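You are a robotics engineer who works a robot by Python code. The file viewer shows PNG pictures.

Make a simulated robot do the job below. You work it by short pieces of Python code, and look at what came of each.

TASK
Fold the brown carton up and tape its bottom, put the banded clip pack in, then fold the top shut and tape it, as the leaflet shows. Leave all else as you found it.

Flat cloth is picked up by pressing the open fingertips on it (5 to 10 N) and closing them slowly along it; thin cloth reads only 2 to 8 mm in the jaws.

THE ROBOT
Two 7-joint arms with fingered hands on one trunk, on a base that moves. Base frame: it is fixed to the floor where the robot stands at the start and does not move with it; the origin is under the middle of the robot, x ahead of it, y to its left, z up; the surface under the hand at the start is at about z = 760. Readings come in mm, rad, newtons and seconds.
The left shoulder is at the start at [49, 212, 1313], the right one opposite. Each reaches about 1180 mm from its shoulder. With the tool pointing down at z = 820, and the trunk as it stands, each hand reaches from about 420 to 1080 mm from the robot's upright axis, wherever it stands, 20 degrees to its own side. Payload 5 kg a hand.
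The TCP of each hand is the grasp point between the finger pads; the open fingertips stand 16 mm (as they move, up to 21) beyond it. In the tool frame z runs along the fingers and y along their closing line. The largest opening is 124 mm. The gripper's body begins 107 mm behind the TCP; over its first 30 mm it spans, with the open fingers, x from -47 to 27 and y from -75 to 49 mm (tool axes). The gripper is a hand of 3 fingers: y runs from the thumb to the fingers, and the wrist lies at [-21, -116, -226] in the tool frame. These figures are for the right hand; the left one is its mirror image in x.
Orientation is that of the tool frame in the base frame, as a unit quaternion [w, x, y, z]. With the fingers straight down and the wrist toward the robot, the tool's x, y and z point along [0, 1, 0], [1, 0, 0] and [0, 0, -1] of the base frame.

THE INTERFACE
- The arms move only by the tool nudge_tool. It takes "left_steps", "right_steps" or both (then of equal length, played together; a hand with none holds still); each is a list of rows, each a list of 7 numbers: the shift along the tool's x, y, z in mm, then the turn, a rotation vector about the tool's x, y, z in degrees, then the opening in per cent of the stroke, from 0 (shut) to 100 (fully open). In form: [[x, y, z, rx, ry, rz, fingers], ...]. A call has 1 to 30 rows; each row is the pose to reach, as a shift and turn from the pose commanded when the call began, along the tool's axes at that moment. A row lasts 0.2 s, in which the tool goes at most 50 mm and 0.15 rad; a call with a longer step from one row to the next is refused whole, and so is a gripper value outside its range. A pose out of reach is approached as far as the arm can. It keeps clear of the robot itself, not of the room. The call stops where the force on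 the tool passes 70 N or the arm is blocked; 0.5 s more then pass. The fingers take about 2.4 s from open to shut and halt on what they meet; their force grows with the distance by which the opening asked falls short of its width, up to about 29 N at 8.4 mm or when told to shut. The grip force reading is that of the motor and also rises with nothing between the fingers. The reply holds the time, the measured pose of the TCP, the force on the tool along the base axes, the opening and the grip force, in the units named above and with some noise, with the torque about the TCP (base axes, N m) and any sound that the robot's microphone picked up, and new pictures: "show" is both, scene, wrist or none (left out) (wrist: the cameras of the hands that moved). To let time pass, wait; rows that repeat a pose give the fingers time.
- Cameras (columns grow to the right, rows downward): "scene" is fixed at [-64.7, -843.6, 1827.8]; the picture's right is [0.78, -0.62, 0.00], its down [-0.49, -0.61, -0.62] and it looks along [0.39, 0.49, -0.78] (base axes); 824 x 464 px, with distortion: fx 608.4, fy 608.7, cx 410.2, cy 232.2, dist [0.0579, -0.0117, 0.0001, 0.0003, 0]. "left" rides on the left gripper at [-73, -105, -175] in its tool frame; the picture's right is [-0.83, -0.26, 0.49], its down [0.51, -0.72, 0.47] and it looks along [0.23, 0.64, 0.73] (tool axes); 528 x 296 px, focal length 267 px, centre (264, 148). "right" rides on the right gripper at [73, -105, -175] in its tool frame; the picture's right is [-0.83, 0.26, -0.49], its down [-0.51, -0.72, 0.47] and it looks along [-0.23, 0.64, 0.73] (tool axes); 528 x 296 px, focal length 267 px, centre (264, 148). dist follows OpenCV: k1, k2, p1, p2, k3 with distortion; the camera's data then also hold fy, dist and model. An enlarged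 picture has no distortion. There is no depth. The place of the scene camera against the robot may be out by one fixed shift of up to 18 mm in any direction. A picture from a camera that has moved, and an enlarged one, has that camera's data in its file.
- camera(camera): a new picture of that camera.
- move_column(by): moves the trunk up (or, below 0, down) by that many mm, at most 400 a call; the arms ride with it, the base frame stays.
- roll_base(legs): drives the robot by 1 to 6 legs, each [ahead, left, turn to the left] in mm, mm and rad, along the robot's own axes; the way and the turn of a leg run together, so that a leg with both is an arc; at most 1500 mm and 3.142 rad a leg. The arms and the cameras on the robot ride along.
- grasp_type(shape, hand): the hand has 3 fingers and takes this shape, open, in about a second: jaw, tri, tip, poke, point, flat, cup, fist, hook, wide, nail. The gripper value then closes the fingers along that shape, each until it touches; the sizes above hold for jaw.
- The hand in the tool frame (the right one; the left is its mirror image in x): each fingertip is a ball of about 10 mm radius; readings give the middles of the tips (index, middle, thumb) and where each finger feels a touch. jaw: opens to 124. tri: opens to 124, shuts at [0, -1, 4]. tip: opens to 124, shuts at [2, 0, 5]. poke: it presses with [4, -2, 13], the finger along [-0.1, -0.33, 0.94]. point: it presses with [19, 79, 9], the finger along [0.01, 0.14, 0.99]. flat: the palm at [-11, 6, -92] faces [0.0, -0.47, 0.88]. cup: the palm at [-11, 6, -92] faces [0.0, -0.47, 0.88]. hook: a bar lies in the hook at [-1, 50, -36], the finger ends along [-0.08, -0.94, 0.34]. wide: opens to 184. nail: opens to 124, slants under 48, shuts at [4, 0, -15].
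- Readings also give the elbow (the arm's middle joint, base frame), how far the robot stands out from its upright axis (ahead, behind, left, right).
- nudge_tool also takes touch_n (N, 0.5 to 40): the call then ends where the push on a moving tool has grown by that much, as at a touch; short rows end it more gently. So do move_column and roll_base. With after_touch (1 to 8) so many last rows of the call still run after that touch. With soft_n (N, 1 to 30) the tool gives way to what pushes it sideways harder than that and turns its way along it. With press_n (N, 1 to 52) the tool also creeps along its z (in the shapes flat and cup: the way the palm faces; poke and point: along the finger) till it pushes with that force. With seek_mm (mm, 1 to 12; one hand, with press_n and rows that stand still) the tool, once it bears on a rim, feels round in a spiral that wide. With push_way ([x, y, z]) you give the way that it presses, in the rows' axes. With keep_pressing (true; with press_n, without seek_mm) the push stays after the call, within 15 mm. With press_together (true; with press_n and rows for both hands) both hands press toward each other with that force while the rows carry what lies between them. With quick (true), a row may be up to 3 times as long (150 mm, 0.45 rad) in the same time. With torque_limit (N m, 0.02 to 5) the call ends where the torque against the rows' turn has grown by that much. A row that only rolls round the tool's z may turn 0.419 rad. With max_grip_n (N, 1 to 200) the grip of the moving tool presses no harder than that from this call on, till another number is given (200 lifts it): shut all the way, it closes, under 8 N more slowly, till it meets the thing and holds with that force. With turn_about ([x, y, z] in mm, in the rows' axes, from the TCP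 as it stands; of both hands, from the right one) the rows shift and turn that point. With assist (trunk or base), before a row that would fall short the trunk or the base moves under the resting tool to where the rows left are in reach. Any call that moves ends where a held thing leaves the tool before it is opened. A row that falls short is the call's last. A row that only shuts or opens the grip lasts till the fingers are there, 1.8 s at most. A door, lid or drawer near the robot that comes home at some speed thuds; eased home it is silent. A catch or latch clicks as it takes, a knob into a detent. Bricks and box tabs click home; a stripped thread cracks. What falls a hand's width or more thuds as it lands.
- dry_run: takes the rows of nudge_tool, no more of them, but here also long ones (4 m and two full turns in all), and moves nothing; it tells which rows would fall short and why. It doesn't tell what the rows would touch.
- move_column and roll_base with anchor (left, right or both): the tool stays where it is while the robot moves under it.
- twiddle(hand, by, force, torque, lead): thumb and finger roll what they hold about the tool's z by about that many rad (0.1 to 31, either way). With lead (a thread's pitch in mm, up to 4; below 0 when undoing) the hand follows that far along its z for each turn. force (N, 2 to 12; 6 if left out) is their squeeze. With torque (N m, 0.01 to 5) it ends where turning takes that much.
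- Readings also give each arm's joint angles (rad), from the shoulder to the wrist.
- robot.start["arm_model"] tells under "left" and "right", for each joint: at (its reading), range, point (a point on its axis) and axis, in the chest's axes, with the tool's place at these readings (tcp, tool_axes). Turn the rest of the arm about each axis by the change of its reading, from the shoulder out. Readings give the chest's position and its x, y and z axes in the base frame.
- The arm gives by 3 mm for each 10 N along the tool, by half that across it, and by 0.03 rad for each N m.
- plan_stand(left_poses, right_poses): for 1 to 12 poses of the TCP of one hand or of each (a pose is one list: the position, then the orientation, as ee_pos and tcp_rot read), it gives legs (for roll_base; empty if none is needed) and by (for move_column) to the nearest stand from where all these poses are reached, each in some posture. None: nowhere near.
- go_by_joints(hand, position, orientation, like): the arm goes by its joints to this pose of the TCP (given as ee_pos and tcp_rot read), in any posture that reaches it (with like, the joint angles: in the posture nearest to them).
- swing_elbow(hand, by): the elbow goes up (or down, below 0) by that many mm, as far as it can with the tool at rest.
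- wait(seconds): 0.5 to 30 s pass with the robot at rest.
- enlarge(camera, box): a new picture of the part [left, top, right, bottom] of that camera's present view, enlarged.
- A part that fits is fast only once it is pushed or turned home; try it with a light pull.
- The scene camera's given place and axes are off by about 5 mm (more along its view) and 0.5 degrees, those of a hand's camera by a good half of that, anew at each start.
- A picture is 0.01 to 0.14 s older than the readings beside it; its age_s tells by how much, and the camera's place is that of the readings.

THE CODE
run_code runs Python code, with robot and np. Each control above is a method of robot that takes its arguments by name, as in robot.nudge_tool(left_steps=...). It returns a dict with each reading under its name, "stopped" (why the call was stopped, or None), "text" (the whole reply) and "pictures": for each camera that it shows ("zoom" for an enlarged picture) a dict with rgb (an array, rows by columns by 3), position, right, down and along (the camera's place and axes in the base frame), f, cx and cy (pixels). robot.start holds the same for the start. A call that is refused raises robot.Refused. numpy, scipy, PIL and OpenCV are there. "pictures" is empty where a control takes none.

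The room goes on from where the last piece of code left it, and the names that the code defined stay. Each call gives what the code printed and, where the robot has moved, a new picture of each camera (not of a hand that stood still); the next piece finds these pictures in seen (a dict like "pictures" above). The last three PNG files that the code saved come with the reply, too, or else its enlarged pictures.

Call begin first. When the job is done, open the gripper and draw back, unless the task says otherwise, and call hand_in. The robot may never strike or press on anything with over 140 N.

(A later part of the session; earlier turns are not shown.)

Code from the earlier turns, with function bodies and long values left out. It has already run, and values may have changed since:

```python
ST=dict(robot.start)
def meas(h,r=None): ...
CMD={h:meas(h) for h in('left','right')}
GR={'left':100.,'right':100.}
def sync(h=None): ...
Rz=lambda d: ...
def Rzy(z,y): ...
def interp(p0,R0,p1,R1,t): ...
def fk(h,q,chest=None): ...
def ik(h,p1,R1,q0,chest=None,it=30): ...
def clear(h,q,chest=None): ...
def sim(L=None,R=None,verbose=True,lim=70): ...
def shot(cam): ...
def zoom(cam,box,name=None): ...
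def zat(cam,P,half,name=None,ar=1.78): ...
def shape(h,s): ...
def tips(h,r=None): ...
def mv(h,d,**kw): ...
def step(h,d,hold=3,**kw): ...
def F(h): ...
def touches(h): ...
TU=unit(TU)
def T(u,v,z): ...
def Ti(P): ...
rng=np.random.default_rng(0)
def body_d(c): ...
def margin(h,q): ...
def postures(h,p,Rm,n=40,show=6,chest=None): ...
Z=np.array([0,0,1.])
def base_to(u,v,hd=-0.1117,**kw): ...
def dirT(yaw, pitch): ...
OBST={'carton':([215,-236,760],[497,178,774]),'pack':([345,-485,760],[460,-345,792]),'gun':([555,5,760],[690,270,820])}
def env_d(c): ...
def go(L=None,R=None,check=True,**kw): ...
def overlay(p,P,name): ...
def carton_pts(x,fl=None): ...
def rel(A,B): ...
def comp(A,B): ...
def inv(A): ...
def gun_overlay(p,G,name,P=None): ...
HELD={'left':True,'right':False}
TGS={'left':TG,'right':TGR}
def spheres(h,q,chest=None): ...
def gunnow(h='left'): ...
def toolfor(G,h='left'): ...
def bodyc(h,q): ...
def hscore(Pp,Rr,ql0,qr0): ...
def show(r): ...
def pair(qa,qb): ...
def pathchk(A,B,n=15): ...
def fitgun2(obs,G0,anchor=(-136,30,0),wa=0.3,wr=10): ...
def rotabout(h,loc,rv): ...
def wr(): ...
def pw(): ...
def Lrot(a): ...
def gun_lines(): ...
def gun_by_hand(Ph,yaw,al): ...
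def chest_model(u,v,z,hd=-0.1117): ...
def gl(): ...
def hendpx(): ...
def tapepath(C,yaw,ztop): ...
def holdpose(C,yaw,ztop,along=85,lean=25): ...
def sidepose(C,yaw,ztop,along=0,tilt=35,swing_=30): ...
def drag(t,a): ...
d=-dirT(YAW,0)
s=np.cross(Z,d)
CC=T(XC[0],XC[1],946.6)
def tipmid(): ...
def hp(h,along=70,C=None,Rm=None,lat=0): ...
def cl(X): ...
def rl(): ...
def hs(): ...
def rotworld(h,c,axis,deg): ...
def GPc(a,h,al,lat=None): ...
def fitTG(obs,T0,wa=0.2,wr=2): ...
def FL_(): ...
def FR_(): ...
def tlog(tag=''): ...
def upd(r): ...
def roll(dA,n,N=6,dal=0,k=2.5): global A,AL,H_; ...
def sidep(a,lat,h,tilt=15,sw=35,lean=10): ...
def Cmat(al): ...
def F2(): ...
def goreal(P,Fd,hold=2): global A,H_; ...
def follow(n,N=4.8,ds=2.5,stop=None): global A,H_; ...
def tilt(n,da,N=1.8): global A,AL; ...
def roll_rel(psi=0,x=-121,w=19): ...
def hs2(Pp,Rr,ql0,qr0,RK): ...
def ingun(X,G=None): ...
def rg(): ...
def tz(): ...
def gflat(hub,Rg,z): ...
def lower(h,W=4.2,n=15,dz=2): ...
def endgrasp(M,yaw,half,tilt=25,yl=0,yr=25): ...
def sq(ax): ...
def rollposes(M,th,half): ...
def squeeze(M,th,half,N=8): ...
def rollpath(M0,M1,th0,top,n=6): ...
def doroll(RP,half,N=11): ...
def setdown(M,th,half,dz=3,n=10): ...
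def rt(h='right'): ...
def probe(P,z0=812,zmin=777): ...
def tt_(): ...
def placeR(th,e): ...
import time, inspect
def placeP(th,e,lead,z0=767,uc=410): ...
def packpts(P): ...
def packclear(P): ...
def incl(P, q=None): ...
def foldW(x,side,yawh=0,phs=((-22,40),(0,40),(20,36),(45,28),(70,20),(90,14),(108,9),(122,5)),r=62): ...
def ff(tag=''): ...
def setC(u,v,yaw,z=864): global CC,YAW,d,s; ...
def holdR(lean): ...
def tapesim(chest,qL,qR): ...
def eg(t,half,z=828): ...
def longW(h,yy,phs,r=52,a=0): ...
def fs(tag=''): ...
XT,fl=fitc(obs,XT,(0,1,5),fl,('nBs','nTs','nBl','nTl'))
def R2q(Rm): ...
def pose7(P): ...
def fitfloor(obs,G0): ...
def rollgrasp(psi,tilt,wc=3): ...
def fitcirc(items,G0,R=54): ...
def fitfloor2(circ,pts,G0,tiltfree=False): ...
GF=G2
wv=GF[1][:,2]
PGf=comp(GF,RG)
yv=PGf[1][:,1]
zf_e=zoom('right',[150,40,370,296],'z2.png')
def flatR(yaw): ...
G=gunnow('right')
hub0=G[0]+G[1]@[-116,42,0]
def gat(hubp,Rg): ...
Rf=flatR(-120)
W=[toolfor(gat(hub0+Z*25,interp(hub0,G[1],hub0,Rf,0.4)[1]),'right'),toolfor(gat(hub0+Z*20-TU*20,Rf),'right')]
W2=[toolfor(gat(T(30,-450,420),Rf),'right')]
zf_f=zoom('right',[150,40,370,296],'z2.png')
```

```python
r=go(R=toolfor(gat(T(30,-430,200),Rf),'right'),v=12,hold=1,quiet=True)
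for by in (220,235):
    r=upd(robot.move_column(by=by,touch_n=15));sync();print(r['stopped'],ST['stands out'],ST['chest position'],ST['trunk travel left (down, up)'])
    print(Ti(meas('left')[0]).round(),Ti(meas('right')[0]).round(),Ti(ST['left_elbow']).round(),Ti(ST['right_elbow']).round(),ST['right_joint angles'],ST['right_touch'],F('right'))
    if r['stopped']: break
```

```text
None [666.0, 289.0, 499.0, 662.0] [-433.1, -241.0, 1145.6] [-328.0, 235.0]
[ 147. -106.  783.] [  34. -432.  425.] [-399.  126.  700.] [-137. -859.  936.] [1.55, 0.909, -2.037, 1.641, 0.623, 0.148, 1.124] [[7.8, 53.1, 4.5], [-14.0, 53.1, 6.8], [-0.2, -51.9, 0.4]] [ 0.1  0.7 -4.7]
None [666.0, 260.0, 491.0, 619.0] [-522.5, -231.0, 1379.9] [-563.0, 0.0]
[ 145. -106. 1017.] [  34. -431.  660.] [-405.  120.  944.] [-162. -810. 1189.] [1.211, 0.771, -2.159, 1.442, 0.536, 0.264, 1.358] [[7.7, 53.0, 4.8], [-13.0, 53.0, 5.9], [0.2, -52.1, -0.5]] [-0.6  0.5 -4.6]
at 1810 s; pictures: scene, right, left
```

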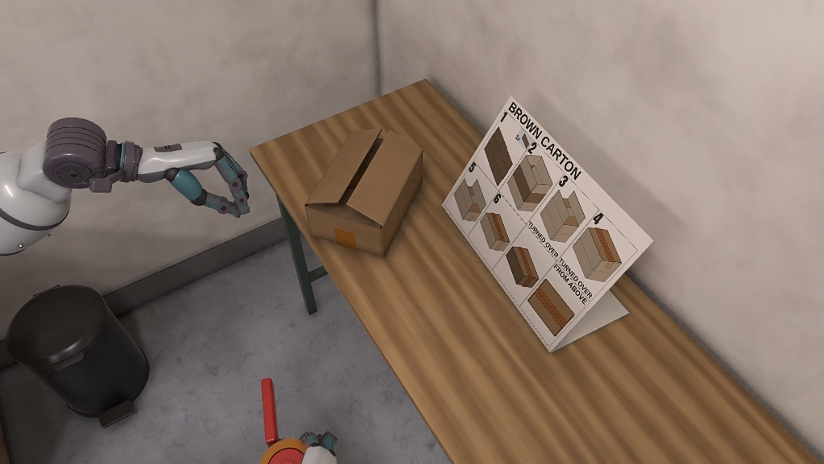

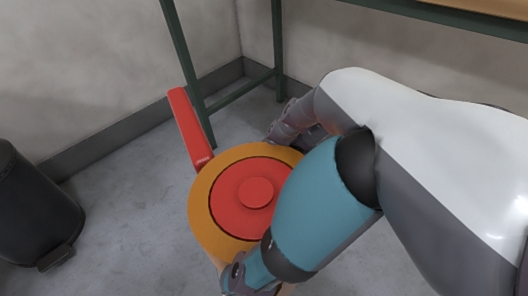

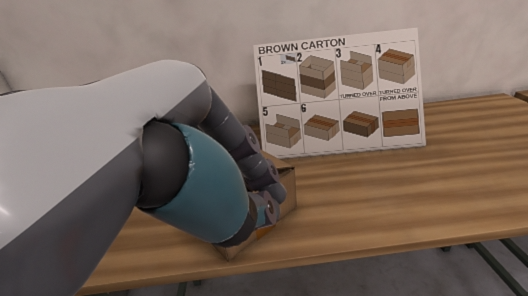

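```python
def rgrasp(th,tilt,wc=2):
    p_,t=np.radians([th,tilt]);y=-np.array([np.cos(p_),np.sin(p_),0]);n=np.array([-np.sin(p_),np.cos(p_),0])
    Rm=Rzy(-np.array([0,0,1.])*np.cos(t)-n*np.sin(t),y);return (np.array([-116,42,wc])-Rm@[-0.5,0,5.5],Rm)
def holdL(a,lean,h=20): t=np.radians(lean);return (CC+d*a+Z*h,Rzy(-Z*np.cos(t)-d*np.sin(t),s))
def sideL(a,lat,h,tilt=15,sw=30,lean=0):
    e_=Rz(sw)@s;t=np.radians(tilt);z=-Z*np.cos(t)+e_*np.sin(t)-d*np.tan(np.radians(lean))
    return (CC+d*a+s*lat+Z*h,Rzy(z,e_+Z*np.tan(t)))
def cbox(c):
    x=np.array([(c-CC)@d,(c-CC)@s,c[2]-CC[2]]);return np.linalg.norm([max(abs(x[0])-121,0),max(abs(x[1])-85,0),max(x[2]-6,0)])
SEQ=[((-133,-40,95),1),((-120,18,85),1),((0,18,85),1),((40,18,60),0),((80,18,35),0),((120,18,22),2),((132,-55,22),2),((132,-55,57),2)]
def evalcfg(RGx,bu,bv,zc,verbose=False,seedR=(1.2,0.7,-1.0,1.4,1.9,-0.5,0.0),seedL=(0.4,0.5,-0.4,1.8,1.0,-1.0,-0.5),sw=30):
    sv=dict(ST);tg=TGS['right'];hd=HELD['right'];ob=dict(OBST);OBST.clear()
    TGS['right']=inv(RGx);HELD['right']=True;ch=chest_model(bu,bv,zc);ST['robot x, y, heading']=[*T(bu,bv,0)[:2],-0.1117];ST['chest position']=ch[0];ST['chest axes']=ch[1].T
    ST['right_fingertips']=[[11,60,6],[-13,59,6],[0,-59,5]];ST['left_fingertips']=[[-9,40,5],[16,40,5],[0,-40,4]]
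    qR=np.array(seedR);qL=np.array(seedL);w=dict(e=0,mR=9,mL=9,leaf=999,wall=999,tab=999,box=999,pair=999,body=999)
    try:
        for (a,h,al),ph in SEQ:
            P=comp(GPc(a,h,al,0),RGx);qR,e1=ik('right',*P,qR,it=80);c=clear('right',qR);sp=spheres('right',qR)
            ex=[('fj',P[0]+P[1]@np.array(x),14) for x in([10,82,-35],[-14,82,-35],[0,-82,-40])]
            hs=[x for x in sp+ex if x[0] not in('roller','gplate','roll','handle')]
            cur=dict(e=e1,mR=margin('right',qR),leaf=c['leaf'][0],wall=min(c['wallB'][0],c['wallL'][0]),tab=min(env_d(x[1])['table']-x[2] for x in hs),box=min(cbox(x[1])-x[2] for x in hs),body=min(body_d(x[1])-x[2] for x in sp if x[0]!='upper'))
            if ph:
                PL=holdL(75,40) if ph==1 else sideL(10,-55,22,15,sw)
                qL,e2=ik('left',*PL,qL,it=80);cL=clear('left',qL)
                cur.update(e=max(e1,e2),mL=margin('left',qL),wall=min(cur['wall'],cL['wallL'][0]),pair=min(np.linalg.norm(c1-c2)-r1-r2 for n1,c1,r1 in spheres('left',qL) for n2,c2,r2 in sp+ex),body=min(cur['body'],bodyc('left',qL)))
            for k,x in cur.items(): w[k]=max(w[k],x) if k=='e' else min(w[k],x)
            if verbose: print((a,h,al),qR.round(2),qL.round(2) if ph else '',{k:round(float(x),2 if k[0]=='m' else 0) for k,x in cur.items()})
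    finally:
        ST.clear();ST.update(sv);TGS['right']=tg;HELD['right']=hd;OBST.update(ob)
    return {k:round(float(x),2 if k[0]=='m' else 0) for k,x in w.items()}
Csave=(XT[0],XT[1],90+XT[5])
for cfg,bv in ((Csave,-150),(Csave,-300),((420,40,5),-100),((420,40,5),0),((420,60,-20),0)):
    setC(*cfg)
    for th,tl in ((90,0),(90,30),(120,25)):
        print(np.round(cfg),bv,(th,tl),evalcfg(rgrasp(th,tl),-300,bv,1320))
setC(*Csave)
```

```text
[435. -25.  37.] -150 (90, 0) {'e': 430.0, 'mR': 0.04, 'mL': 0.43, 'leaf': 77.0, 'wall': 150.0, 'tab': 38.0, 'box': 49.0, 'pair': 5.0, 'body': 121.0}
[435. -25.  37.] -150 (90, 30) {'e': 416.0, 'mR': 0.09, 'mL': 0.43, 'leaf': 64.0, 'wall': 115.0, 'tab': 50.0, 'box': 70.0, 'pair': 21.0, 'body': 121.0}
[435. -25.  37.] -150 (120, 25) {'e': 172.0, 'mR': 0.25, 'mL': 0.43, 'leaf': 44.0, 'wall': 107.0, 'tab': 33.0, 'box': 21.0, 'pair': 35.0, 'body': 121.0}
[435. -25.  37.] -300 (90, 0) {'e': 573.0, 'mR': 0.04, 'mL': 0.4, 'leaf': 44.0, 'wall': 127.0, 'tab': 38.0, 'box': 49.0, 'pair': 25.0, 'body': 134.0}
[435. -25.  37.] -300 (90, 30) {'e': 482.0, 'mR': 0.02, 'mL': 0.4, 'leaf': 79.0, 'wall': 133.0, 'tab': 50.0, 'box': 70.0, 'pair': 1.0, 'body': 197.0}
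[435. -25.  37.] -300 (120, 25) {'e': 236.0, 'mR': 0.18, 'mL': 0.4, 'leaf': 55.0, 'wall': 135.0, 'tab': 33.0, 'box': 24.0, 'pair': 35.0, 'body': 197.0}
[420  40   5] -100 (90, 0) {'e': 325.0, 'mR': 0.02, 'mL': 0.41, 'leaf': 43.0, 'wall': 109.0, 'tab': 93.0, 'box': 49.0, 'pair': 10.0, 'body': -4.0}
[420  40   5] -100 (90, 30) {'e': 313.0, 'mR': 0.06, 'mL': 0.41, 'leaf': 48.0, 'wall': 109.0, 'tab': 104.0, 'box': 70.0, 'pair': 37.0, 'body': 148.0}
[420  40   5] -100 (120, 25) {'e': 144.0, 'mR': 0.07, 'mL': 0.41, 'leaf': 16.0, 'wall': 109.0, 'tab': 71.0, 'box': 24.0, 'pair': 35.0, 'body': 197.0}
[420  40   5] 0 (90, 0) {'e': 305.0, 'mR': 0.07, 'mL': 0.42, 'leaf': 49.0, 'wall': 79.0, 'tab': 93.0, 'box': 49.0, 'pair': 15.0, 'body': 97.0}
[420  40   5] 0 (90, 30) {'e': 198.0, 'mR': 0.02, 'mL': 0.42, 'leaf': 62.0, 'wall': 79.0, 'tab': 104.0, 'box': 55.0, 'pair': 37.0, 'body': 148.0}
[420  40   5] 0 (120, 25) {'e': 108.0, 'mR': 0.07, 'mL': 0.42, 'leaf': 8.0, 'wall': 79.0, 'tab': 71.0, 'box': 24.0, 'pair': 35.0, 'body': 119.0}
[420  60 -20] 0 (90, 0) {'e': 198.0, 'mR': 0.07, 'mL': 0.56, 'leaf': 24.0, 'wall': 22.0, 'tab': 97.0, 'box': 49.0, 'pair': 37.0, 'body': 87.0}
[420  60 -20] 0 (90, 30) {'e': 22.0, 'mR': 0.09, 'mL': 0.56, 'leaf': 39.0, 'wall': 22.0, 'tab': 96.0, 'box': 54.0, 'pair': 37.0, 'body': 73.0}
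[420  60 -20] 0 (120, 25) {'e': 52.0, 'mR': 0.03, 'mL': 0.56, 'leaf': 88.0, 'wall': 22.0, 'tab': 76.0, 'box': 24.0, 'pair': 35.0, 'body': 13.0}
at 1810 s; pictures: none, as the robot has not moved
```

```python
t0=time.time()
for cfg,bu,bv,g in (((420,60,-40),-300,0,(90,20)),((410,30,-60),-340,-50,(90,0)),((410,30,-60),-340,-50,(100,25))):
    setC(*cfg);print(cfg,bu,bv,g);print(evalcfg(rgrasp(*g),bu,bv,1320,True))
setC(*Csave);print(time.time()-t0)
```

```text
(420, 60, -40) -300 0 (90, 20)
(-133, -40, 95) [ 1.11  0.4  -0.53  1.07  1.96 -1.37 -2.72] [ 0.82  0.65 -0.54  1.76  1.57 -1.31 -1.95] {'e': 0.0, 'mR': 0.28, 'leaf': 52.0, 'wall': 32.0, 'tab': 134.0, 'box': 49.0, 'body': 226.0, 'mL': 0.69, 'pair': 148.0}
(-120, 18, 85) [ 1.11  0.47 -0.57  1.35  1.85 -1.26 -2.59] [ 0.82  0.65 -0.54  1.76  1.57 -1.31 -1.95] {'e': 0.0, 'mR': 0.41, 'leaf': 115.0, 'wall': 32.0, 'tab': 198.0, 'box': 104.0, 'body': 241.0, 'mL': 0.69, 'pair': 143.0}
(0, 18, 85) [ 0.99  0.5  -0.62  1.66  1.75 -1.11 -2.4 ] [ 0.82  0.65 -0.54  1.76  1.57 -1.31 -1.95] {'e': 0.0, 'mR': 0.6, 'leaf': 221.0, 'wall': 32.0, 'tab': 194.0, 'box': 104.0, 'body': 222.0, 'mL': 0.69, 'pair': 37.0}
(40, 18, 60) [ 1.01  0.54 -0.82  1.98  1.24 -1.02 -2.2 ]  {'e': 0.0, 'mR': 0.53, 'leaf': 280.0, 'wall': 377.0, 'tab': 192.0, 'box': 83.0, 'body': 232.0}
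(80, 18, 35) [ 1.01  0.45 -1.05  2.17  0.63 -1.16 -2.04]  {'e': 0.0, 'mR': 0.35, 'leaf': 317.0, 'wall': 322.0, 'tab': 148.0, 'box': 69.0, 'body': 181.0}
(120, 18, 22) [ 0.98  0.36 -1.21  2.2   0.3  -1.3  -2.02] [ 1.13  0.47 -0.63  1.25  1.64 -1.52 -1.32] {'e': 0.0, 'mR': 0.31, 'leaf': 355.0, 'wall': 112.0, 'tab': 134.0, 'box': 98.0, 'body': 141.0, 'mL': 0.48, 'pair': 8.0}
(132, -55, 22) [ 0.9   0.37 -1.27  2.12  0.19 -1.17 -2.01] [ 1.13  0.47 -0.63  1.25  1.64 -1.52 -1.32] {'e': 0.0, 'mR': 0.4, 'leaf': 350.0, 'wall': 112.0, 'tab': 70.0, 'box': 100.0, 'body': 116.0, 'mL': 0.48, 'pair': 47.0}
(132, -55, 57) [ 0.96  0.51 -1.04  2.06  0.95 -0.88 -2.03] [ 1.13  0.47 -0.63  1.25  1.64 -1.52 -1.32] {'e': 0.0, 'mR': 0.46, 'leaf': 349.0, 'wall': 112.0, 'tab': 117.0, 'box': 74.0, 'body': 191.0, 'mL': 0.48, 'pair': 34.0}
{'e': 0.0, 'mR': 0.28, 'mL': 0.48, 'leaf': 52.0, 'wall': 32.0, 'tab': 70.0, 'box': 49.0, 'pair': 8.0, 'body': 116.0}
(410, 30, -60) -340 -50 (90, 0)
(-133, -40, 95) [ 0.76  0.36 -0.29  1.39  1.98 -0.96 -2.93] [ 1.02  0.57 -0.57  1.41  1.7  -1.66 -2.34] {'e': 0.0, 'mR': 0.07, 'leaf': 91.0, 'wall': 118.0, 'tab': 69.0, 'box': 47.0, 'body': 144.0, 'mL': 0.34, 'pair': 142.0}
(-120, 18, 85) [ 0.8   0.44 -0.38  1.6   1.81 -0.86 -2.77] [ 1.02  0.57 -0.57  1.41  1.7  -1.66 -2.34] {'e': 0.0, 'mR': 0.23, 'leaf': 134.0, 'wall': 118.0, 'tab': 152.0, 'box': 100.0, 'body': 177.0, 'mL': 0.34, 'pair': 135.0}
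(0, 18, 85) [ 0.75  0.4  -0.52  1.77  1.6  -0.69 -2.59] [ 1.02  0.57 -0.57  1.41  1.7  -1.66 -2.34] {'e': 0.0, 'mR': 0.41, 'leaf': 218.0, 'wall': 118.0, 'tab': 152.0, 'box': 95.0, 'body': 149.0, 'mL': 0.34, 'pair': 37.0}
(40, 18, 60) [ 0.84  0.4  -0.75  1.93  0.96 -0.74 -2.27]  {'e': 0.0, 'mR': 0.58, 'leaf': 264.0, 'wall': 371.0, 'tab': 179.0, 'box': 70.0, 'body': 160.0}
(80, 18, 35) [ 0.87  0.26 -0.92  1.98  0.44 -0.99 -2.21]  {'e': 0.0, 'mR': 0.53, 'leaf': 300.0, 'wall': 279.0, 'tab': 136.0, 'box': 65.0, 'body': 120.0}
(120, 18, 22) [ 0.88  0.16 -1.05  1.95  0.19 -1.13 -2.22] [ 1.37  0.3  -0.73  0.76  1.64 -1.81 -1.75] {'e': 0.0, 'mR': 0.56, 'leaf': 336.0, 'wall': 220.0, 'tab': 112.0, 'box': 95.0, 'body': 94.0, 'mL': 0.2, 'pair': -23.0}
(132, -55, 22) [ 0.81  0.16 -1.09  1.85  0.11 -1.   -2.21] [ 1.37  0.3  -0.73  0.76  1.64 -1.81 -1.75] {'e': 0.0, 'mR': 0.56, 'leaf': 330.0, 'wall': 210.0, 'tab': 42.0, 'box': 82.0, 'body': 69.0, 'mL': 0.2, 'pair': 45.0}
(132, -55, 57) [ 0.79  0.31 -0.92  1.88  0.67 -0.64 -2.14] [ 1.37  0.3  -0.73  0.76  1.64 -1.81 -1.75] {'e': 0.0, 'mR': 0.64, 'leaf': 330.0, 'wall': 242.0, 'tab': 102.0, 'box': 49.0, 'body': 114.0, 'mL': 0.2, 'pair': -65.0}
{'e': 0.0, 'mR': 0.07, 'mL': 0.2, 'leaf': 91.0, 'wall': 118.0, 'tab': 42.0, 'box': 47.0, 'pair': -65.0, 'body': 69.0}
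(410, 30, -60) -340 -50 (100, 25)
(-133, -40, 95) [ 1.04  0.63 -0.74  1.51  1.74 -0.83 -2.32] [ 1.02  0.57 -0.57  1.41  1.7  -1.66 -2.34] {'e': 0.0, 'mR': 0.68, 'leaf': 91.0, 'wall': 118.0, 'tab': 149.0, 'box': 39.0, 'body': 247.0, 'mL': 0.34, 'pair': 144.0}
(-120, 18, 85) [ 1.16  0.68 -0.85  1.69  1.49 -0.82 -2.06] [ 1.02  0.57 -0.57  1.41  1.7  -1.66 -2.34] {'e': 0.0, 'mR': 0.82, 'leaf': 134.0, 'wall': 118.0, 'tab': 204.0, 'box': 94.0, 'body': 247.0, 'mL': 0.34, 'pair': 137.0}
(0, 18, 85) [ 1.15  0.6  -0.94  1.84  1.2  -0.78 -1.74] [ 1.02  0.57 -0.57  1.41  1.7  -1.66 -2.34] {'e': 0.0, 'mR': 0.67, 'leaf': 218.0, 'wall': 118.0, 'tab': 204.0, 'box': 94.0, 'body': 247.0, 'mL': 0.34, 'pair': 37.0}
(40, 18, 60) [ 1.25  0.43 -1.13  1.96  0.65 -1.1  -1.5 ]  {'e': 0.0, 'mR': 0.55, 'leaf': 264.0, 'wall': 371.0, 'tab': 183.0, 'box': 73.0, 'body': 249.0}
(80, 18, 35) [ 1.32  0.21 -1.38  1.92  0.31 -1.43 -1.49]  {'e': 0.0, 'mR': 0.58, 'leaf': 300.0, 'wall': 279.0, 'tab': 138.0, 'box': 60.0, 'body': 227.0}
(120, 18, 22) [ 1.34  0.05 -1.52  1.81  0.17 -1.59 -1.5 ] [ 1.37  0.3  -0.73  0.76  1.64 -1.81 -1.75] {'e': 0.0, 'mR': 0.42, 'leaf': 336.0, 'wall': 220.0, 'tab': 113.0, 'box': 88.0, 'body': 217.0, 'mL': 0.2, 'pair': -52.0}
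(132, -55, 22) [ 1.27  0.03 -1.59  1.72  0.09 -1.5  -1.45] [ 1.37  0.3  -0.73  0.76  1.64 -1.81 -1.75] {'e': 0.0, 'mR': 0.44, 'leaf': 330.0, 'wall': 210.0, 'tab': 45.0, 'box': 94.0, 'body': 196.0, 'mL': 0.2, 'pair': -29.0}
(132, -55, 57) [ 1.2   0.29 -1.3   1.9   0.41 -1.11 -1.37] [ 1.37  0.3  -0.73  0.76  1.64 -1.81 -1.75] {'e': 0.0, 'mR': 0.62, 'leaf': 330.0, 'wall': 242.0, 'tab': 106.0, 'box': 65.0, 'body': 211.0, 'mL': 0.2, 'pair': -65.0}
{'e': 0.0, 'mR': 0.42, 'mL': 0.2, 'leaf': 91.0, 'wall': 118.0, 'tab': 45.0, 'box': 39.0, 'pair': -65.0, 'body': 196.0}
0.5114693641662598
at 1810 s; pictures: none, as the robot has not moved
```

```python
src=inspect.getsource(evalcfg).replace("sw=30):","sw=30,a2=10,tl2=15):").replace("sideL(10,-55,22,15,sw)","sideL(a2,-60,22,tl2,sw)").replace("for n2,c2,r2 in sp+ex)","for n2,c2,r2 in sp+ex if not(n1=='tip' and n2=='roller'))")
exec(src)
def score(w): return min(w['mR']/0.4,w['mL']/0.35,w['leaf']/70,w['wall']/70,w['tab']/50,w['box']/35,w['pair']/55,w['body']/100)-w['e']/5
lo=np.array([400,-20,-45,-380,-120,80,0,-20,0,10]);hi=np.array([440,130,-5,-260,60,125,35,70,60,30])
def ev(x,zc,verbose=False):
    setC(*x[:3]);w=evalcfg(rgrasp(x[5],x[6]),x[3],x[4],zc,verbose,sw=x[8],a2=x[7],tl2=x[9]);return score(w),w
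res=[];t0=time.time()
while time.time()-t0<50:
    if len(res)<120: x=rng.uniform(lo,hi);zc=rng.choice([1320,1375])
    else:
        b=res[rng.integers(5)];x=np.clip(b[1]+(hi-lo)*rng.normal(0,.08,10),lo,hi);zc=b[2]
    sc_,w=ev(x,zc);res.append((sc_,x,zc,w));res.sort(key=lambda r:-r[0])
for b in res[:6]: print(round(b[0],2),b[1].round().tolist(),b[2],b[3])
setC(*Csave);print(len(res))
```

```text
0.91 [400.0, 56.0, -28.0, -299.0, -120.0, 90.0, 35.0, 49.0, 36.0, 26.0] 1320 {'e': 0.0, 'mR': 0.38, 'mL': 0.63, 'leaf': 66.0, 'wall': 84.0, 'tab': 103.0, 'box': 51.0, 'pair': 50.0, 'body': 132.0}
0.84 [401.0, 68.0, -27.0, -304.0, -120.0, 94.0, 35.0, 41.0, 34.0, 24.0] 1320 {'e': 0.0, 'mR': 0.35, 'mL': 0.64, 'leaf': 78.0, 'wall': 82.0, 'tab': 99.0, 'box': 47.0, 'pair': 46.0, 'body': 128.0}
0.82 [400.0, 48.0, -28.0, -312.0, -120.0, 95.0, 35.0, 47.0, 30.0, 27.0] 1320 {'e': 0.0, 'mR': 0.33, 'mL': 0.59, 'leaf': 63.0, 'wall': 93.0, 'tab': 99.0, 'box': 46.0, 'pair': 45.0, 'body': 132.0}
0.82 [400.0, 69.0, -31.0, -298.0, -99.0, 93.0, 35.0, 37.0, 28.0, 27.0] 1320 {'e': 0.0, 'mR': 0.41, 'mL': 0.51, 'leaf': 72.0, 'wall': 68.0, 'tab': 96.0, 'box': 48.0, 'pair': 45.0, 'body': 124.0}
0.8 [400.0, 37.0, -27.0, -303.0, -117.0, 93.0, 33.0, 42.0, 23.0, 28.0] 1320 {'e': 0.0, 'mR': 0.32, 'mL': 0.51, 'leaf': 56.0, 'wall': 90.0, 'tab': 101.0, 'box': 48.0, 'pair': 47.0, 'body': 131.0}
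0.79 [403.0, 31.0, -35.0, -303.0, -78.0, 94.0, 35.0, 54.0, 27.0, 30.0] 1320 {'e': 0.0, 'mR': 0.36, 'mL': 0.47, 'leaf': 55.0, 'wall': 77.0, 'tab': 86.0, 'box': 46.0, 'pair': 46.0, 'body': 130.0}
324
at 1810 s; pictures: none, as the robot has not moved
```

```python
CFG=res[0][1].copy()
W=[toolfor(gat(T(90,-520,800),Rf),'right'),toolfor(gat(T(150,-600,900),flatR(-130)),'right')]
Q=sim(R=W,lim=150)
sv=dict(ST);ch=chest_model(-300,-290,1376);ST['robot x, y, heading']=[*T(-300,-290,0)[:2],-0.1117];ST['chest position']=ch[0];ST['chest axes']=ch[1].T
try:
    for seed in (Q['right'][-1],[0.9,0.9,-1.2,1.8,0.5,-0.5,1.5]):
        q=np.array(seed)
        for fy in (-130,-160,-190,-220,-240,-260):
            for zz in (880,790):
                q,er=ik('right',*toolfor(gat(T(410,-640,zz),flatR(fy)),'right'),q,it=80);c=clear('right',q)
            print(fy,q.round(2),round(er),round(margin('right',q),2),Ti(fk('right',q)[2][3]).round(),round(bodyc('right',q)),round(c['leaf'][0]))
    for fy in (170,140,120,100,80):
        print('regrasp',fy);postures('right',*comp(gat(T(410,-640,789),flatR(fy)),rgrasp(90,35)),n=12,show=2)
finally: ST.clear();ST.update(sv)
```

```text
right rows 14 err 0.0 q [ 1.85  1.   -2.52  1.57  0.2   0.4   2.  ] elbow [-295. -863. 1393.] {'table': (109, 'gplate', 10)}
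-130 [ 1.54  0.8  -2.35  1.06  0.31  0.64  1.92] 0 0.21 [  47. -828. 1286.] 329 63
-160 [ 1.33  1.02 -1.92  1.42  0.36  0.    1.95] 0 0.65 [ -42. -893. 1256.] 358 -7
-190 [ 0.97  1.04 -1.45  1.63  0.09 -0.62  2.34] 0 0.66 [ -93. -897. 1190.] 329 66
-220 [ 0.92  0.92 -1.38  1.69  0.08 -1.2   2.64] 0 0.36 [ -67. -860. 1149.] 283 120
-240 [ 0.91  0.79 -1.32  1.62  0.14 -1.52  2.8 ] 0 0.2 [ -38. -818. 1119.] 268 120
-260 [ 0.92  0.65 -1.25  1.49  0.21 -1.77  2.96] 0 0.04 [  -8. -766. 1093.] 249 102
-130 [ 1.49  1.09 -1.91  1.59  1.46 -0.17  0.51] 199 0.66 [ -51. -909. 1303.] 372 70
-160 [ 1.35  1.02 -1.95  1.42  1.34  0.01  0.98] 0 0.62 [ -40. -892. 1259.] 358 -7
-190 [-1.1   2.32  0.37  1.77  0.31 -0.49  2.81] 152 0.05 [  36. -842. 1448.] 337 79
-220 [-1.1   2.5   0.38  1.7   0.9  -0.7   2.81] 191 0.05 [  88. -776. 1466.] 310 149
-240 [-1.1   2.47  0.44  1.68  1.13 -0.84  2.81] 234 0.05 [  81. -787. 1464.] 314 180
-260 [-1.1   2.47  0.47  1.6   1.4  -0.93  2.81] 284 0.05 [  81. -786. 1465.] 313 200
regrasp 170
regrasp 140
[1.03, 0.55, -0.76, 0.53, 1.8, -1.45, -1.02] margin 0.49 elbow [ -35. -730. 1123.] env 107 body 245
[1.08, 0.59, -1.03, 0.53, -1.1, 1.39, 2.1] margin 0.5 elbow [ -32. -742. 1141.] env 107 body 257
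regrasp 120
[0.7, 0.47, -0.08, 0.93, 1.3, -1.4, -0.64] margin 0.61 elbow [-120. -708. 1028.] env 92 body 192
[1.22, 0.84, -1.66, 0.93, -0.49, 0.85, 2.25] margin 0.75 elbow [ -83. -828. 1205.] env 92 body 317
regrasp 100
[0.51, 0.44, 0.05, 1.21, 1.16, -1.2, -0.29] margin 0.81 elbow [-188. -692.  981.] env 36 body 164
[0.71, 0.86, -0.78, 1.21, 1.81, -0.72, -0.24] margin 1.05 elbow [-191. -831. 1105.] env 36 body 303
regrasp 80
[0.36, 0.48, -0.0, 1.43, 0.98, -0.93, 0.17] margin 0.88 elbow [-250. -698.  965.] env -8 body 174
[0.68, 0.97, -0.92, 1.43, 1.32, -0.39, 0.55] margin 1.09 elbow [-225. -860. 1129.] env -8 body 332
at 1810 s; pictures: none, as the robot has not moved
```

```python
W=[toolfor(gat(T(70,-500,760),flatR(-135)),'right'),toolfor(gat(T(110,-570,860),flatR(-160)),'right'),toolfor(gat(T(170,-620,890),flatR(-190)),'right')]
Q=sim(R=W,lim=150)
r=go(R=W,v=12,w=0.05,hold=2,quiet=True);rt();print(ST['right_touch'],ST['right_joint angles'])
r=base_to(-290,-300);rt();print(ST['right_touch'])
W=[toolfor(gat(T(375,-630,880),flatR(-215)),'right'),toolfor(gat(T(395,-620,860),flatR(-232)),'right'),toolfor(gat(T(395,-620,810),flatR(-232)),'right')]
Q=sim(R=W,lim=150)
```

```text
right rows 18 err 0.0 q [ 0.71  1.17 -1.1   1.95  0.21 -0.81  2.14] elbow [-444. -884. 1206.] {'table': (67, 'handle', 8)}
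w 101.4 g 29.3 F [ 0.3 -0.5 -3.6] T [-0.01, 0.04, 0.0] tips [[221.0, -653.0, 899.0], [208.0, -669.0, 885.0], [126.0, -583.0, 895.0]] touch [[216.0, -650.0, 899.0], [206.0, -663.0, 886.0], [131.0, -588.0, 898.0]]
[[7.6, 52.9, 5.1], [-13.2, 53.5, 5.9], [1.5, -51.8, 1.1]] [0.744, 1.175, -1.136, 1.946, 0.208, -0.801, 2.15]
base [-292. -299.    0.] [-323.2, -264.6, -0.12] None [-339.7, -261.0, 1381.1]
w 101.5 g 28.9 F [-0.1 -0.2 -3.9] T [-0.02, 0.07, -0.01] tips [[406.0, -665.0, 900.0], [393.0, -682.0, 886.0], [310.0, -596.0, 896.0]] touch [[401.0, -662.0, 900.0], [391.0, -675.0, 887.0], [315.0, -600.0, 899.0]]
[[8.1, 52.8, 4.9], [-12.8, 53.1, 5.8], [1.9, -52.7, 1.1]]
right rows 10 err 0.0 q [ 0.7   0.79 -1.09  1.74  0.   -1.48  2.6 ] elbow [-174. -813. 1086.] {'table': (-10, 'roll', 9), 'leaf': (94, 'handle', 0)}
at 1819 s; pictures: scene, right, left
```

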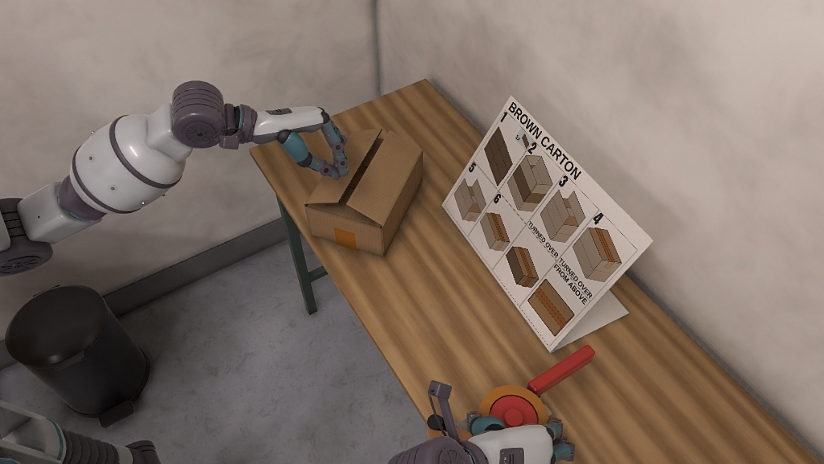

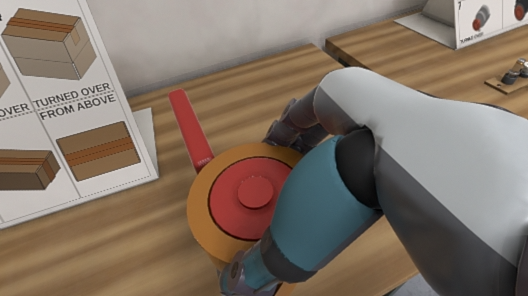

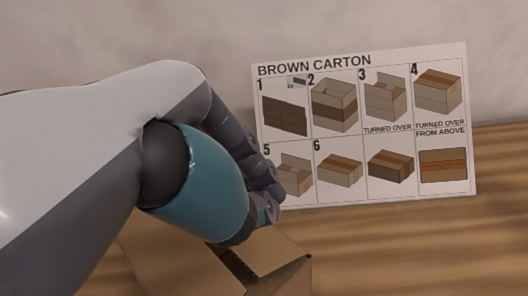

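```python
r=go(R=W,v=10,w=0.05,hold=2,quiet=True);rt()
r=go(R=toolfor(gat(T(395,-620,801),flatR(-232)),'right'),v=4,hold=2,quiet=True)
for i in range(14):
    step('right',-Z*1.5,hold=2);print(round(gunnow('right')[0][2],1),F('right').round(1),np.round(ST['right_wrist_torque'],2))
    if F('right')[2]>0.3: break
```

```text
w 101.5 g 29.1 F [-0.1 -0.1 -4.1] T [0.02, 0.08, 0.01] tips [[410.0, -677.0, 818.0], [389.0, -681.0, 804.0], [385.0, -562.0, 814.0]] touch [[408.0, -672.0, 818.0], [392.0, -675.0, 804.0], [387.0, -569.0, 816.0]]
799.2 [ 0.6 -0.2 -3.8] [0.12 0.1  0.02]
798.9 [-0.4  0.1 -1.1] [0.35 0.07 0.02]
798.9 [-0.6 -1.   1.2] [0.51 0.03 0.02]
at 1827 s; pictures: scene, right
```

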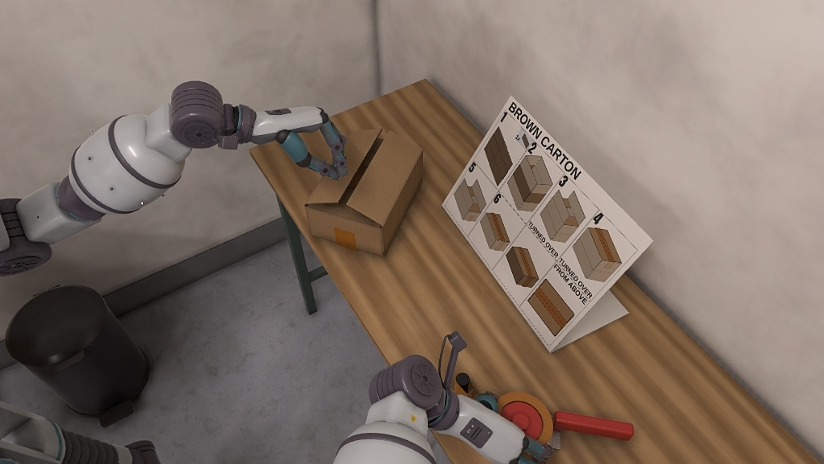

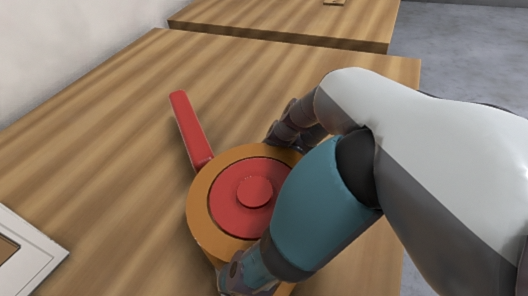

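```python
for i in range(7):
    G=gunnow('right');upv=G[1][:,1];Tq=np.array(ST['right_wrist_torque']);f_=F('right')
    Nn=f_[2]+4.2;hubT=Tq-np.cross(G[0]+G[1]@[-136,30,0]-meas('right')[0],[0,0,-4.2])
    cp=meas('right')[0]+np.array([-hubT[1],hubT[0],0])*1000/max(Nn,.5) if False else meas('right')[0]+np.array([-(Tq[1]-(np.cross(G[0]+G[1]@[-136,30,0]-meas('right')[0],[0,0,-4.2])/1000)[1]),(Tq[0]-(np.cross(G[0]+G[1]@[-136,30,0]-meas('right')[0],[0,0,-4.2])/1000)[0]),0])*1000/max(Nn,.5)
    cpg=ingun(cp,G);print(i,'N',round(Nn,1),'centre of pressure',cpg[:2],'hub z',round((G[0]+G[1]@[-116,42,0])[2],1))
    if cpg[0]<-70 and Nn>2: break
    P=rotworld('right',G[0],upv,-1.0)
    go(R=(P[0]+Z*float(np.clip((Nn-3.5)*0.4,-1,1)),P[1]),v=2,w=0.02,hold=3,quiet=True)
```

```text
0 N 5.4 centre of pressure [-47.8 -11.7] hub z 797.9
1 N 8.4 centre of pressure [-104.4   24.2] hub z 796.8
at 1828 s; pictures: scene
```

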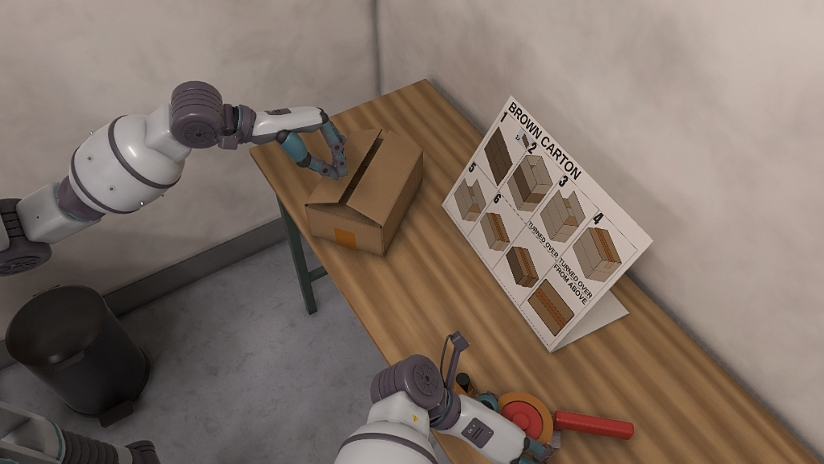

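```python
G=gunnow('right');GR['right']=52.
step('right',Z*1.0,hold=1)
for g in (56,60,66):
    r=go(R=(None,None,g),hold=3,quiet=True);print(ST['right_width'],F('right').round(1),ST.get('right_touch'),ST.get('heard'))
HELD['right']=False
yv=CMD['right'][1][:,1]
r=mv('right',yv*2+Z*45,v=5,hold=1,quiet=True);print(F('right').round(1),ST.get('right_touch'))
r=mv('right',Z*110,v=15,hold=2,quiet=True)
GPARK=gat(T(395,-620,788.7),flatR(-232))
pr=shot('right');zs=zat('scene',T(420,-620,790),60);gun_overlay(zs,GPARK,'o0.png');gun_overlay(pr,GPARK,'o2.png')
```

```text
101.9 [-0.2 -0.  -1. ] [[8.5, 51.7, 4.0], [-12.4, 52.8, 6.8], [0.7, -53.1, -0.2]] None
111.6 [-0.2  0.   0. ] [None, None, [1.2, -52.5, -10.1]] None
115.0 [-0.  0. -0.] None None
[ 0.  -0.2  0. ] None
at 1844 s; pictures: scene, right, o0.png, o2.png
```

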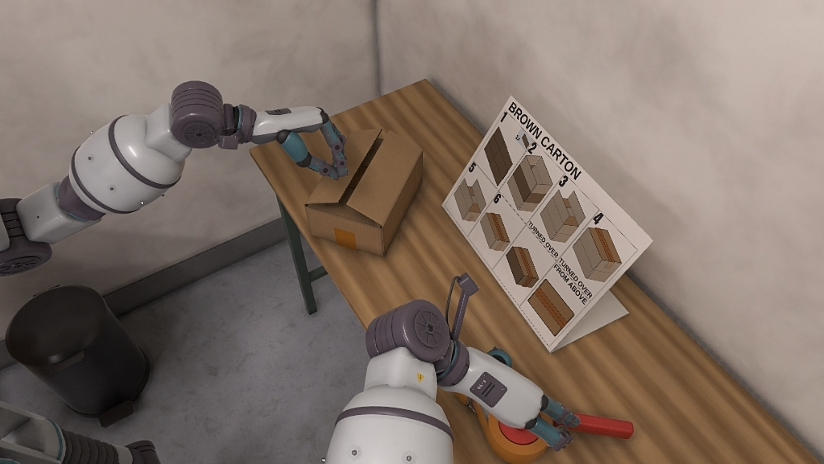

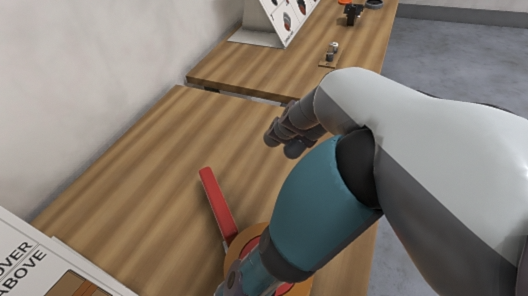

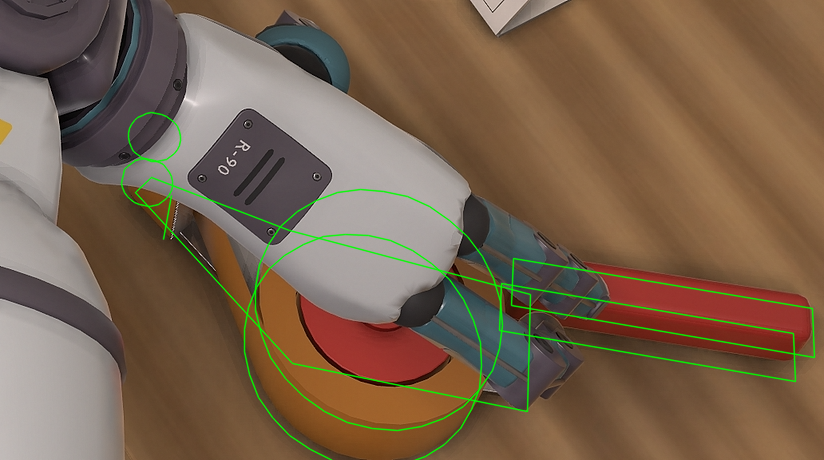

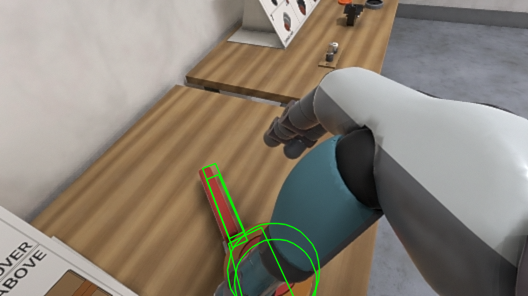

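```python
OBST['gun']=([330,-740,760],[580,-480,825])
r=go(R=(T(350,-560,1020),Rzy(-Z,dirT(-20,0))),v=25,w=0.08,quiet=True)
shape('right','jaw');r=go(R=(T(370,-470,1020),Rzy(-Z,dirT(40,0)),0),v=25,w=0.08,hold=3,quiet=True)
print(ST['right_joint angles'])
zs=zoom('scene',[400,330,690,464],'z0.png');zs_gun=zs
r=base_to(-300,-100)
zs=zoom('scene',[280,95,440,265],'z1.png')
fl.update(nBl=68,nTl=68,nBs=95,nTs=95);overlay(zs,carton_pts(XT,fl),'o0.png')
C0=np.array([XT[0],XT[1]]);Y0=90+XT[5];C1=np.array([408,56]);Y1=-28
def eg2(t,half,z=826):
    c=C0+(C1-C0)*t;return endgrasp(T(*c,z),Y0+(Y1-Y0)*t+90,half,28,yl=-25+30*t,yr=20+15*t)
a,b=eg2(0,130)
WL=[(a[0]+[0,0,150],a[1]),a]+[eg2(t,104)[0] for t in np.linspace(0,1,9)]
WR=[(b[0]+[0,0,150],b[1]),b]+[eg2(t,104)[1] for t in np.linspace(0,1,9)]
OBST.pop('carton',None)
Q=sim(L=WL,R=WR,lim=90)
for i in (8,15,20,25,-1): print(Q['left'][i].round(2),Q['right'][i].round(2))
```

```text
[1.196, 0.939, -1.215, 1.88, 1.148, -0.972, 0.223]
base [-300. -101.    0.] [-309.8, -66.7, -0.122] None [-324.9, -63.6, 1381.9]
left rows 33 err 0.4 q [ 0.71  0.53 -0.42  1.14  1.28 -1.12 -0.27] elbow [   5.  339. 1047.] {'table': (46, 'tip', 22)}
right rows 33 err 0.1 q [ 0.52  0.4  -0.87  1.73  0.04 -0.81  1.13] elbow [-155. -458.  972.] {'table': (45, 'tip', 14), 'leaf': (49, 'knuckle', 14)}
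arm-arm (163, 'tip', 'tip', 16)
[ 0.27  0.33 -0.14  2.08  0.25 -1.22  0.74] [ 1.21  0.39 -1.07  0.93  1.87 -1.09 -0.6 ]
[ 0.17  0.28 -0.18  1.84  0.18 -0.9   0.71] [ 1.11  0.24 -1.04  0.61  1.9  -1.05 -0.9 ]
[ 0.28  0.44 -0.24  1.71  0.54 -0.86  0.53] [ 0.99  0.45 -1.12  1.1   1.74 -0.7  -0.45]
[ 0.45  0.55 -0.33  1.51  0.97 -0.89  0.2 ] [ 0.94  0.58 -1.25  1.45  1.02 -0.43  0.48]
[ 0.71  0.53 -0.42  1.14  1.28 -1.12 -0.27] [ 0.52  0.4  -0.87  1.73  0.04 -0.81  1.13]
at 1858 s; pictures: scene, right, left, z0.png, z1.png, o0.png
```

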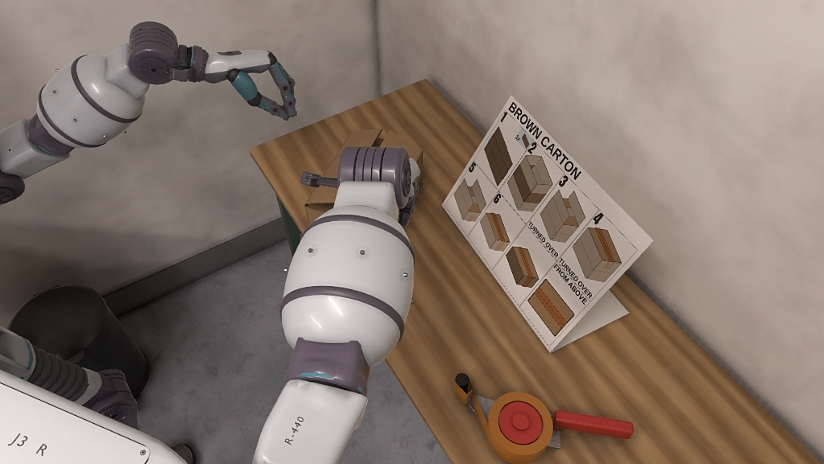

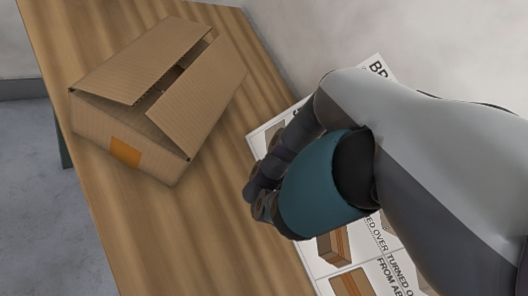

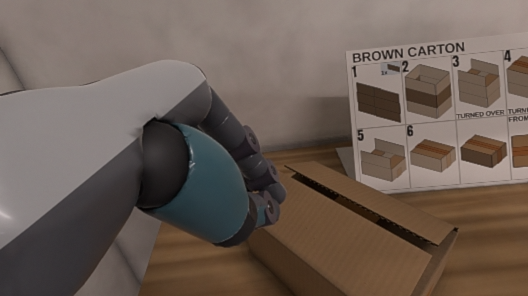

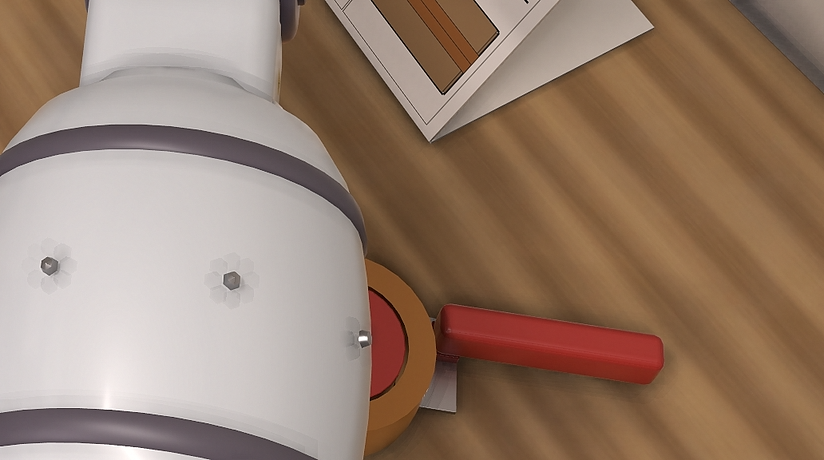

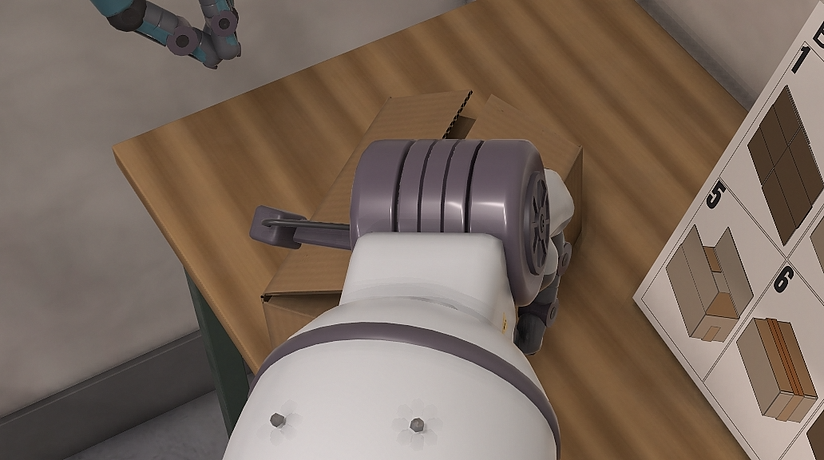

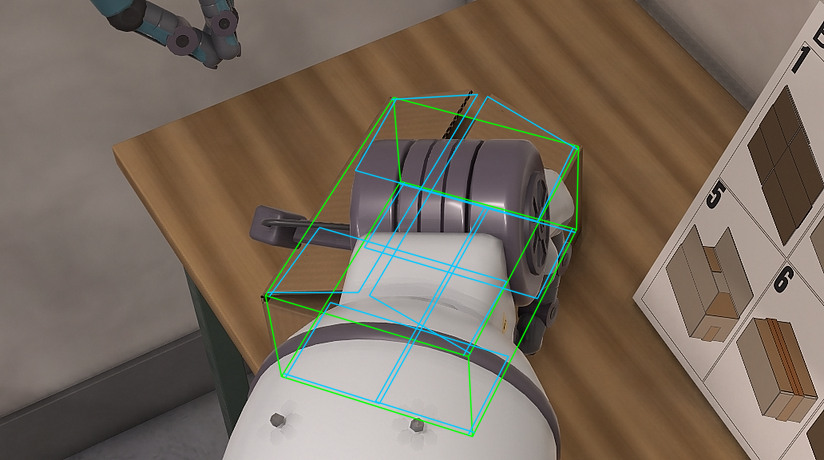

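```python
a,b=eg2(0,124)
r=go(L=(a[0]+[0,0,150],a[1]),R=(b[0]+[0,0,150],b[1]),v=22,w=0.08,quiet=True)
r=go(L=a,R=b,v=10,hold=2,quiet=True,touch_n=5);ff()
half=114;ax=dirT(Y0+90,0)
while half>96 and not r['stopped']:
    a,b=eg2(0,half);r=go(L=a,R=b,v=4,hold=2,quiet=True);sl,sr=sq(ax);print(half,round(sl,1),round(sr,1))
    if min(sl,sr)>4.5 or max(sl,sr)>8: break
    half-=2 if max(sl,sr)<1 else 1
ff()
```

```text
L [359.  75. 825.] [ 0.2  0.1 -0.2] R [ 508. -124.  825.] [ 0.1 -0.2  0.1] None
114 -0.1 0.4
112 0.2 0.4
110 0.9 0.9
108 4.8 5.2
 L [368.  62. 826.] [-3.2  3.7 -0.7] R [ 500. -112.  826.] [ 3.1 -4.2 -0.6] None
at 1875 s; pictures: scene, right, left
```

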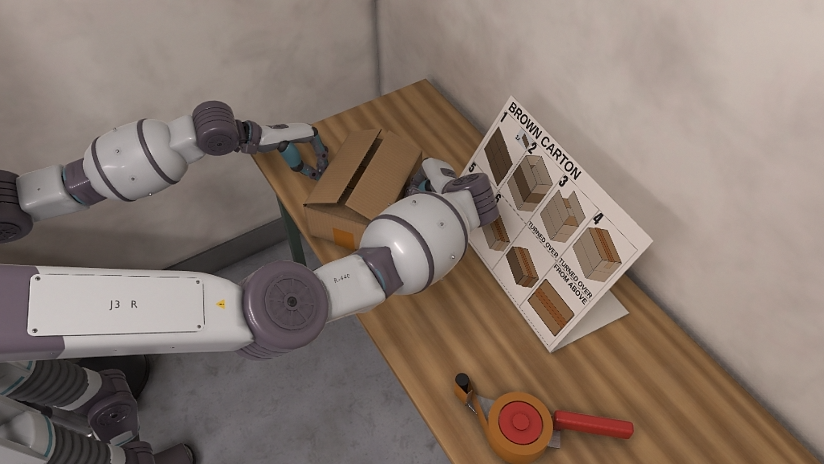

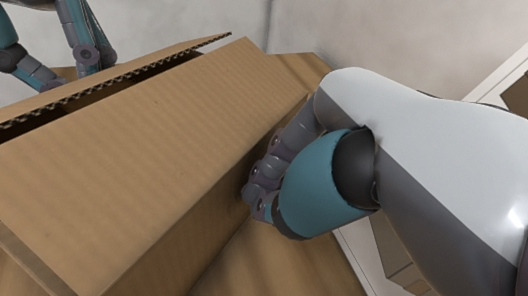

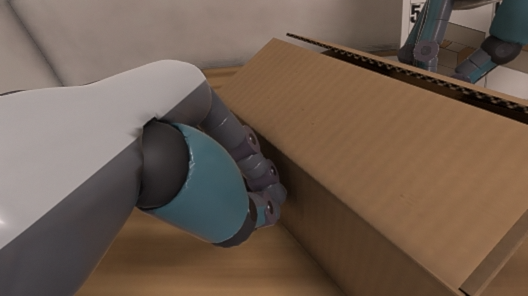

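```python
half=107.5
for t in np.linspace(0,1,17)[1:]:
    a,b=eg2(t,half);r=go(L=a,R=b,v=5,w=0.03,hold=1,quiet=True);ax=dirT(Y0+(Y1-Y0)*t+90,0);sl,sr=sq(ax)
    print(round(t,2),round(half,1),round(sl,1),round(sr,1),F('left')[2].round(1),F('right')[2].round(1))
    if r['stopped'] or max(sl,sr)>14: break
    half+=float(np.clip(((sl+sr)/2-6)/4,-1.5,1))
else:
    a,b=eg2(1,128);r=go(L=a,R=b,v=4,quiet=True)
    r=go(L=(a[0]+[0,0,170],a[1]),R=(b[0]+[0,0,170]+T(0,-40,0),b[1]),v=20,hold=2,quiet=True)
ff();print(ST['left_joint angles'],ST['right_joint angles'])
```

```text
0.06 107.5 6.2 5.7 -0.9 -1.1
0.12 107.5 7.1 7.5 -1.2 -0.4
0.19 107.8 3.9 3.6 -0.8 -0.9
0.25 107.3 5.4 4.0 -0.1 -0.4
0.31 106.9 5.4 5.7 -0.8 -0.7
0.38 106.8 5.2 4.8 0.1 -1.4
0.44 106.6 7.2 7.2 -0.7 -1.9
0.5 106.9 5.3 5.8 -1.3 -0.5
0.56 106.7 4.8 3.1 -0.6 -1.1
0.62 106.2 7.0 6.7 -0.4 1.3
0.69 106.4 4.2 4.3 -0.5 0.7
0.75 106.0 6.5 6.2 -0.6 -0.7
0.81 106.1 5.4 6.6 -0.9 -0.6
0.88 106.1 4.8 4.5 -1.4 0.4
0.94 105.7 5.7 5.9 -0.5 -0.7
1.0 105.7 4.6 6.0 -1.3 -0.3
 L [470. 169. 997.] [-0.4  0.1  0.2] R [347. -97. 994.] [-0.1  0.2  0.4] None
[0.826, 0.616, -0.386, 1.325, 1.29, -1.316, -0.068] [0.602, 0.529, -0.744, 2.04, 0.283, -1.096, 1.045]
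at 1902 s; pictures: scene, right, left
```

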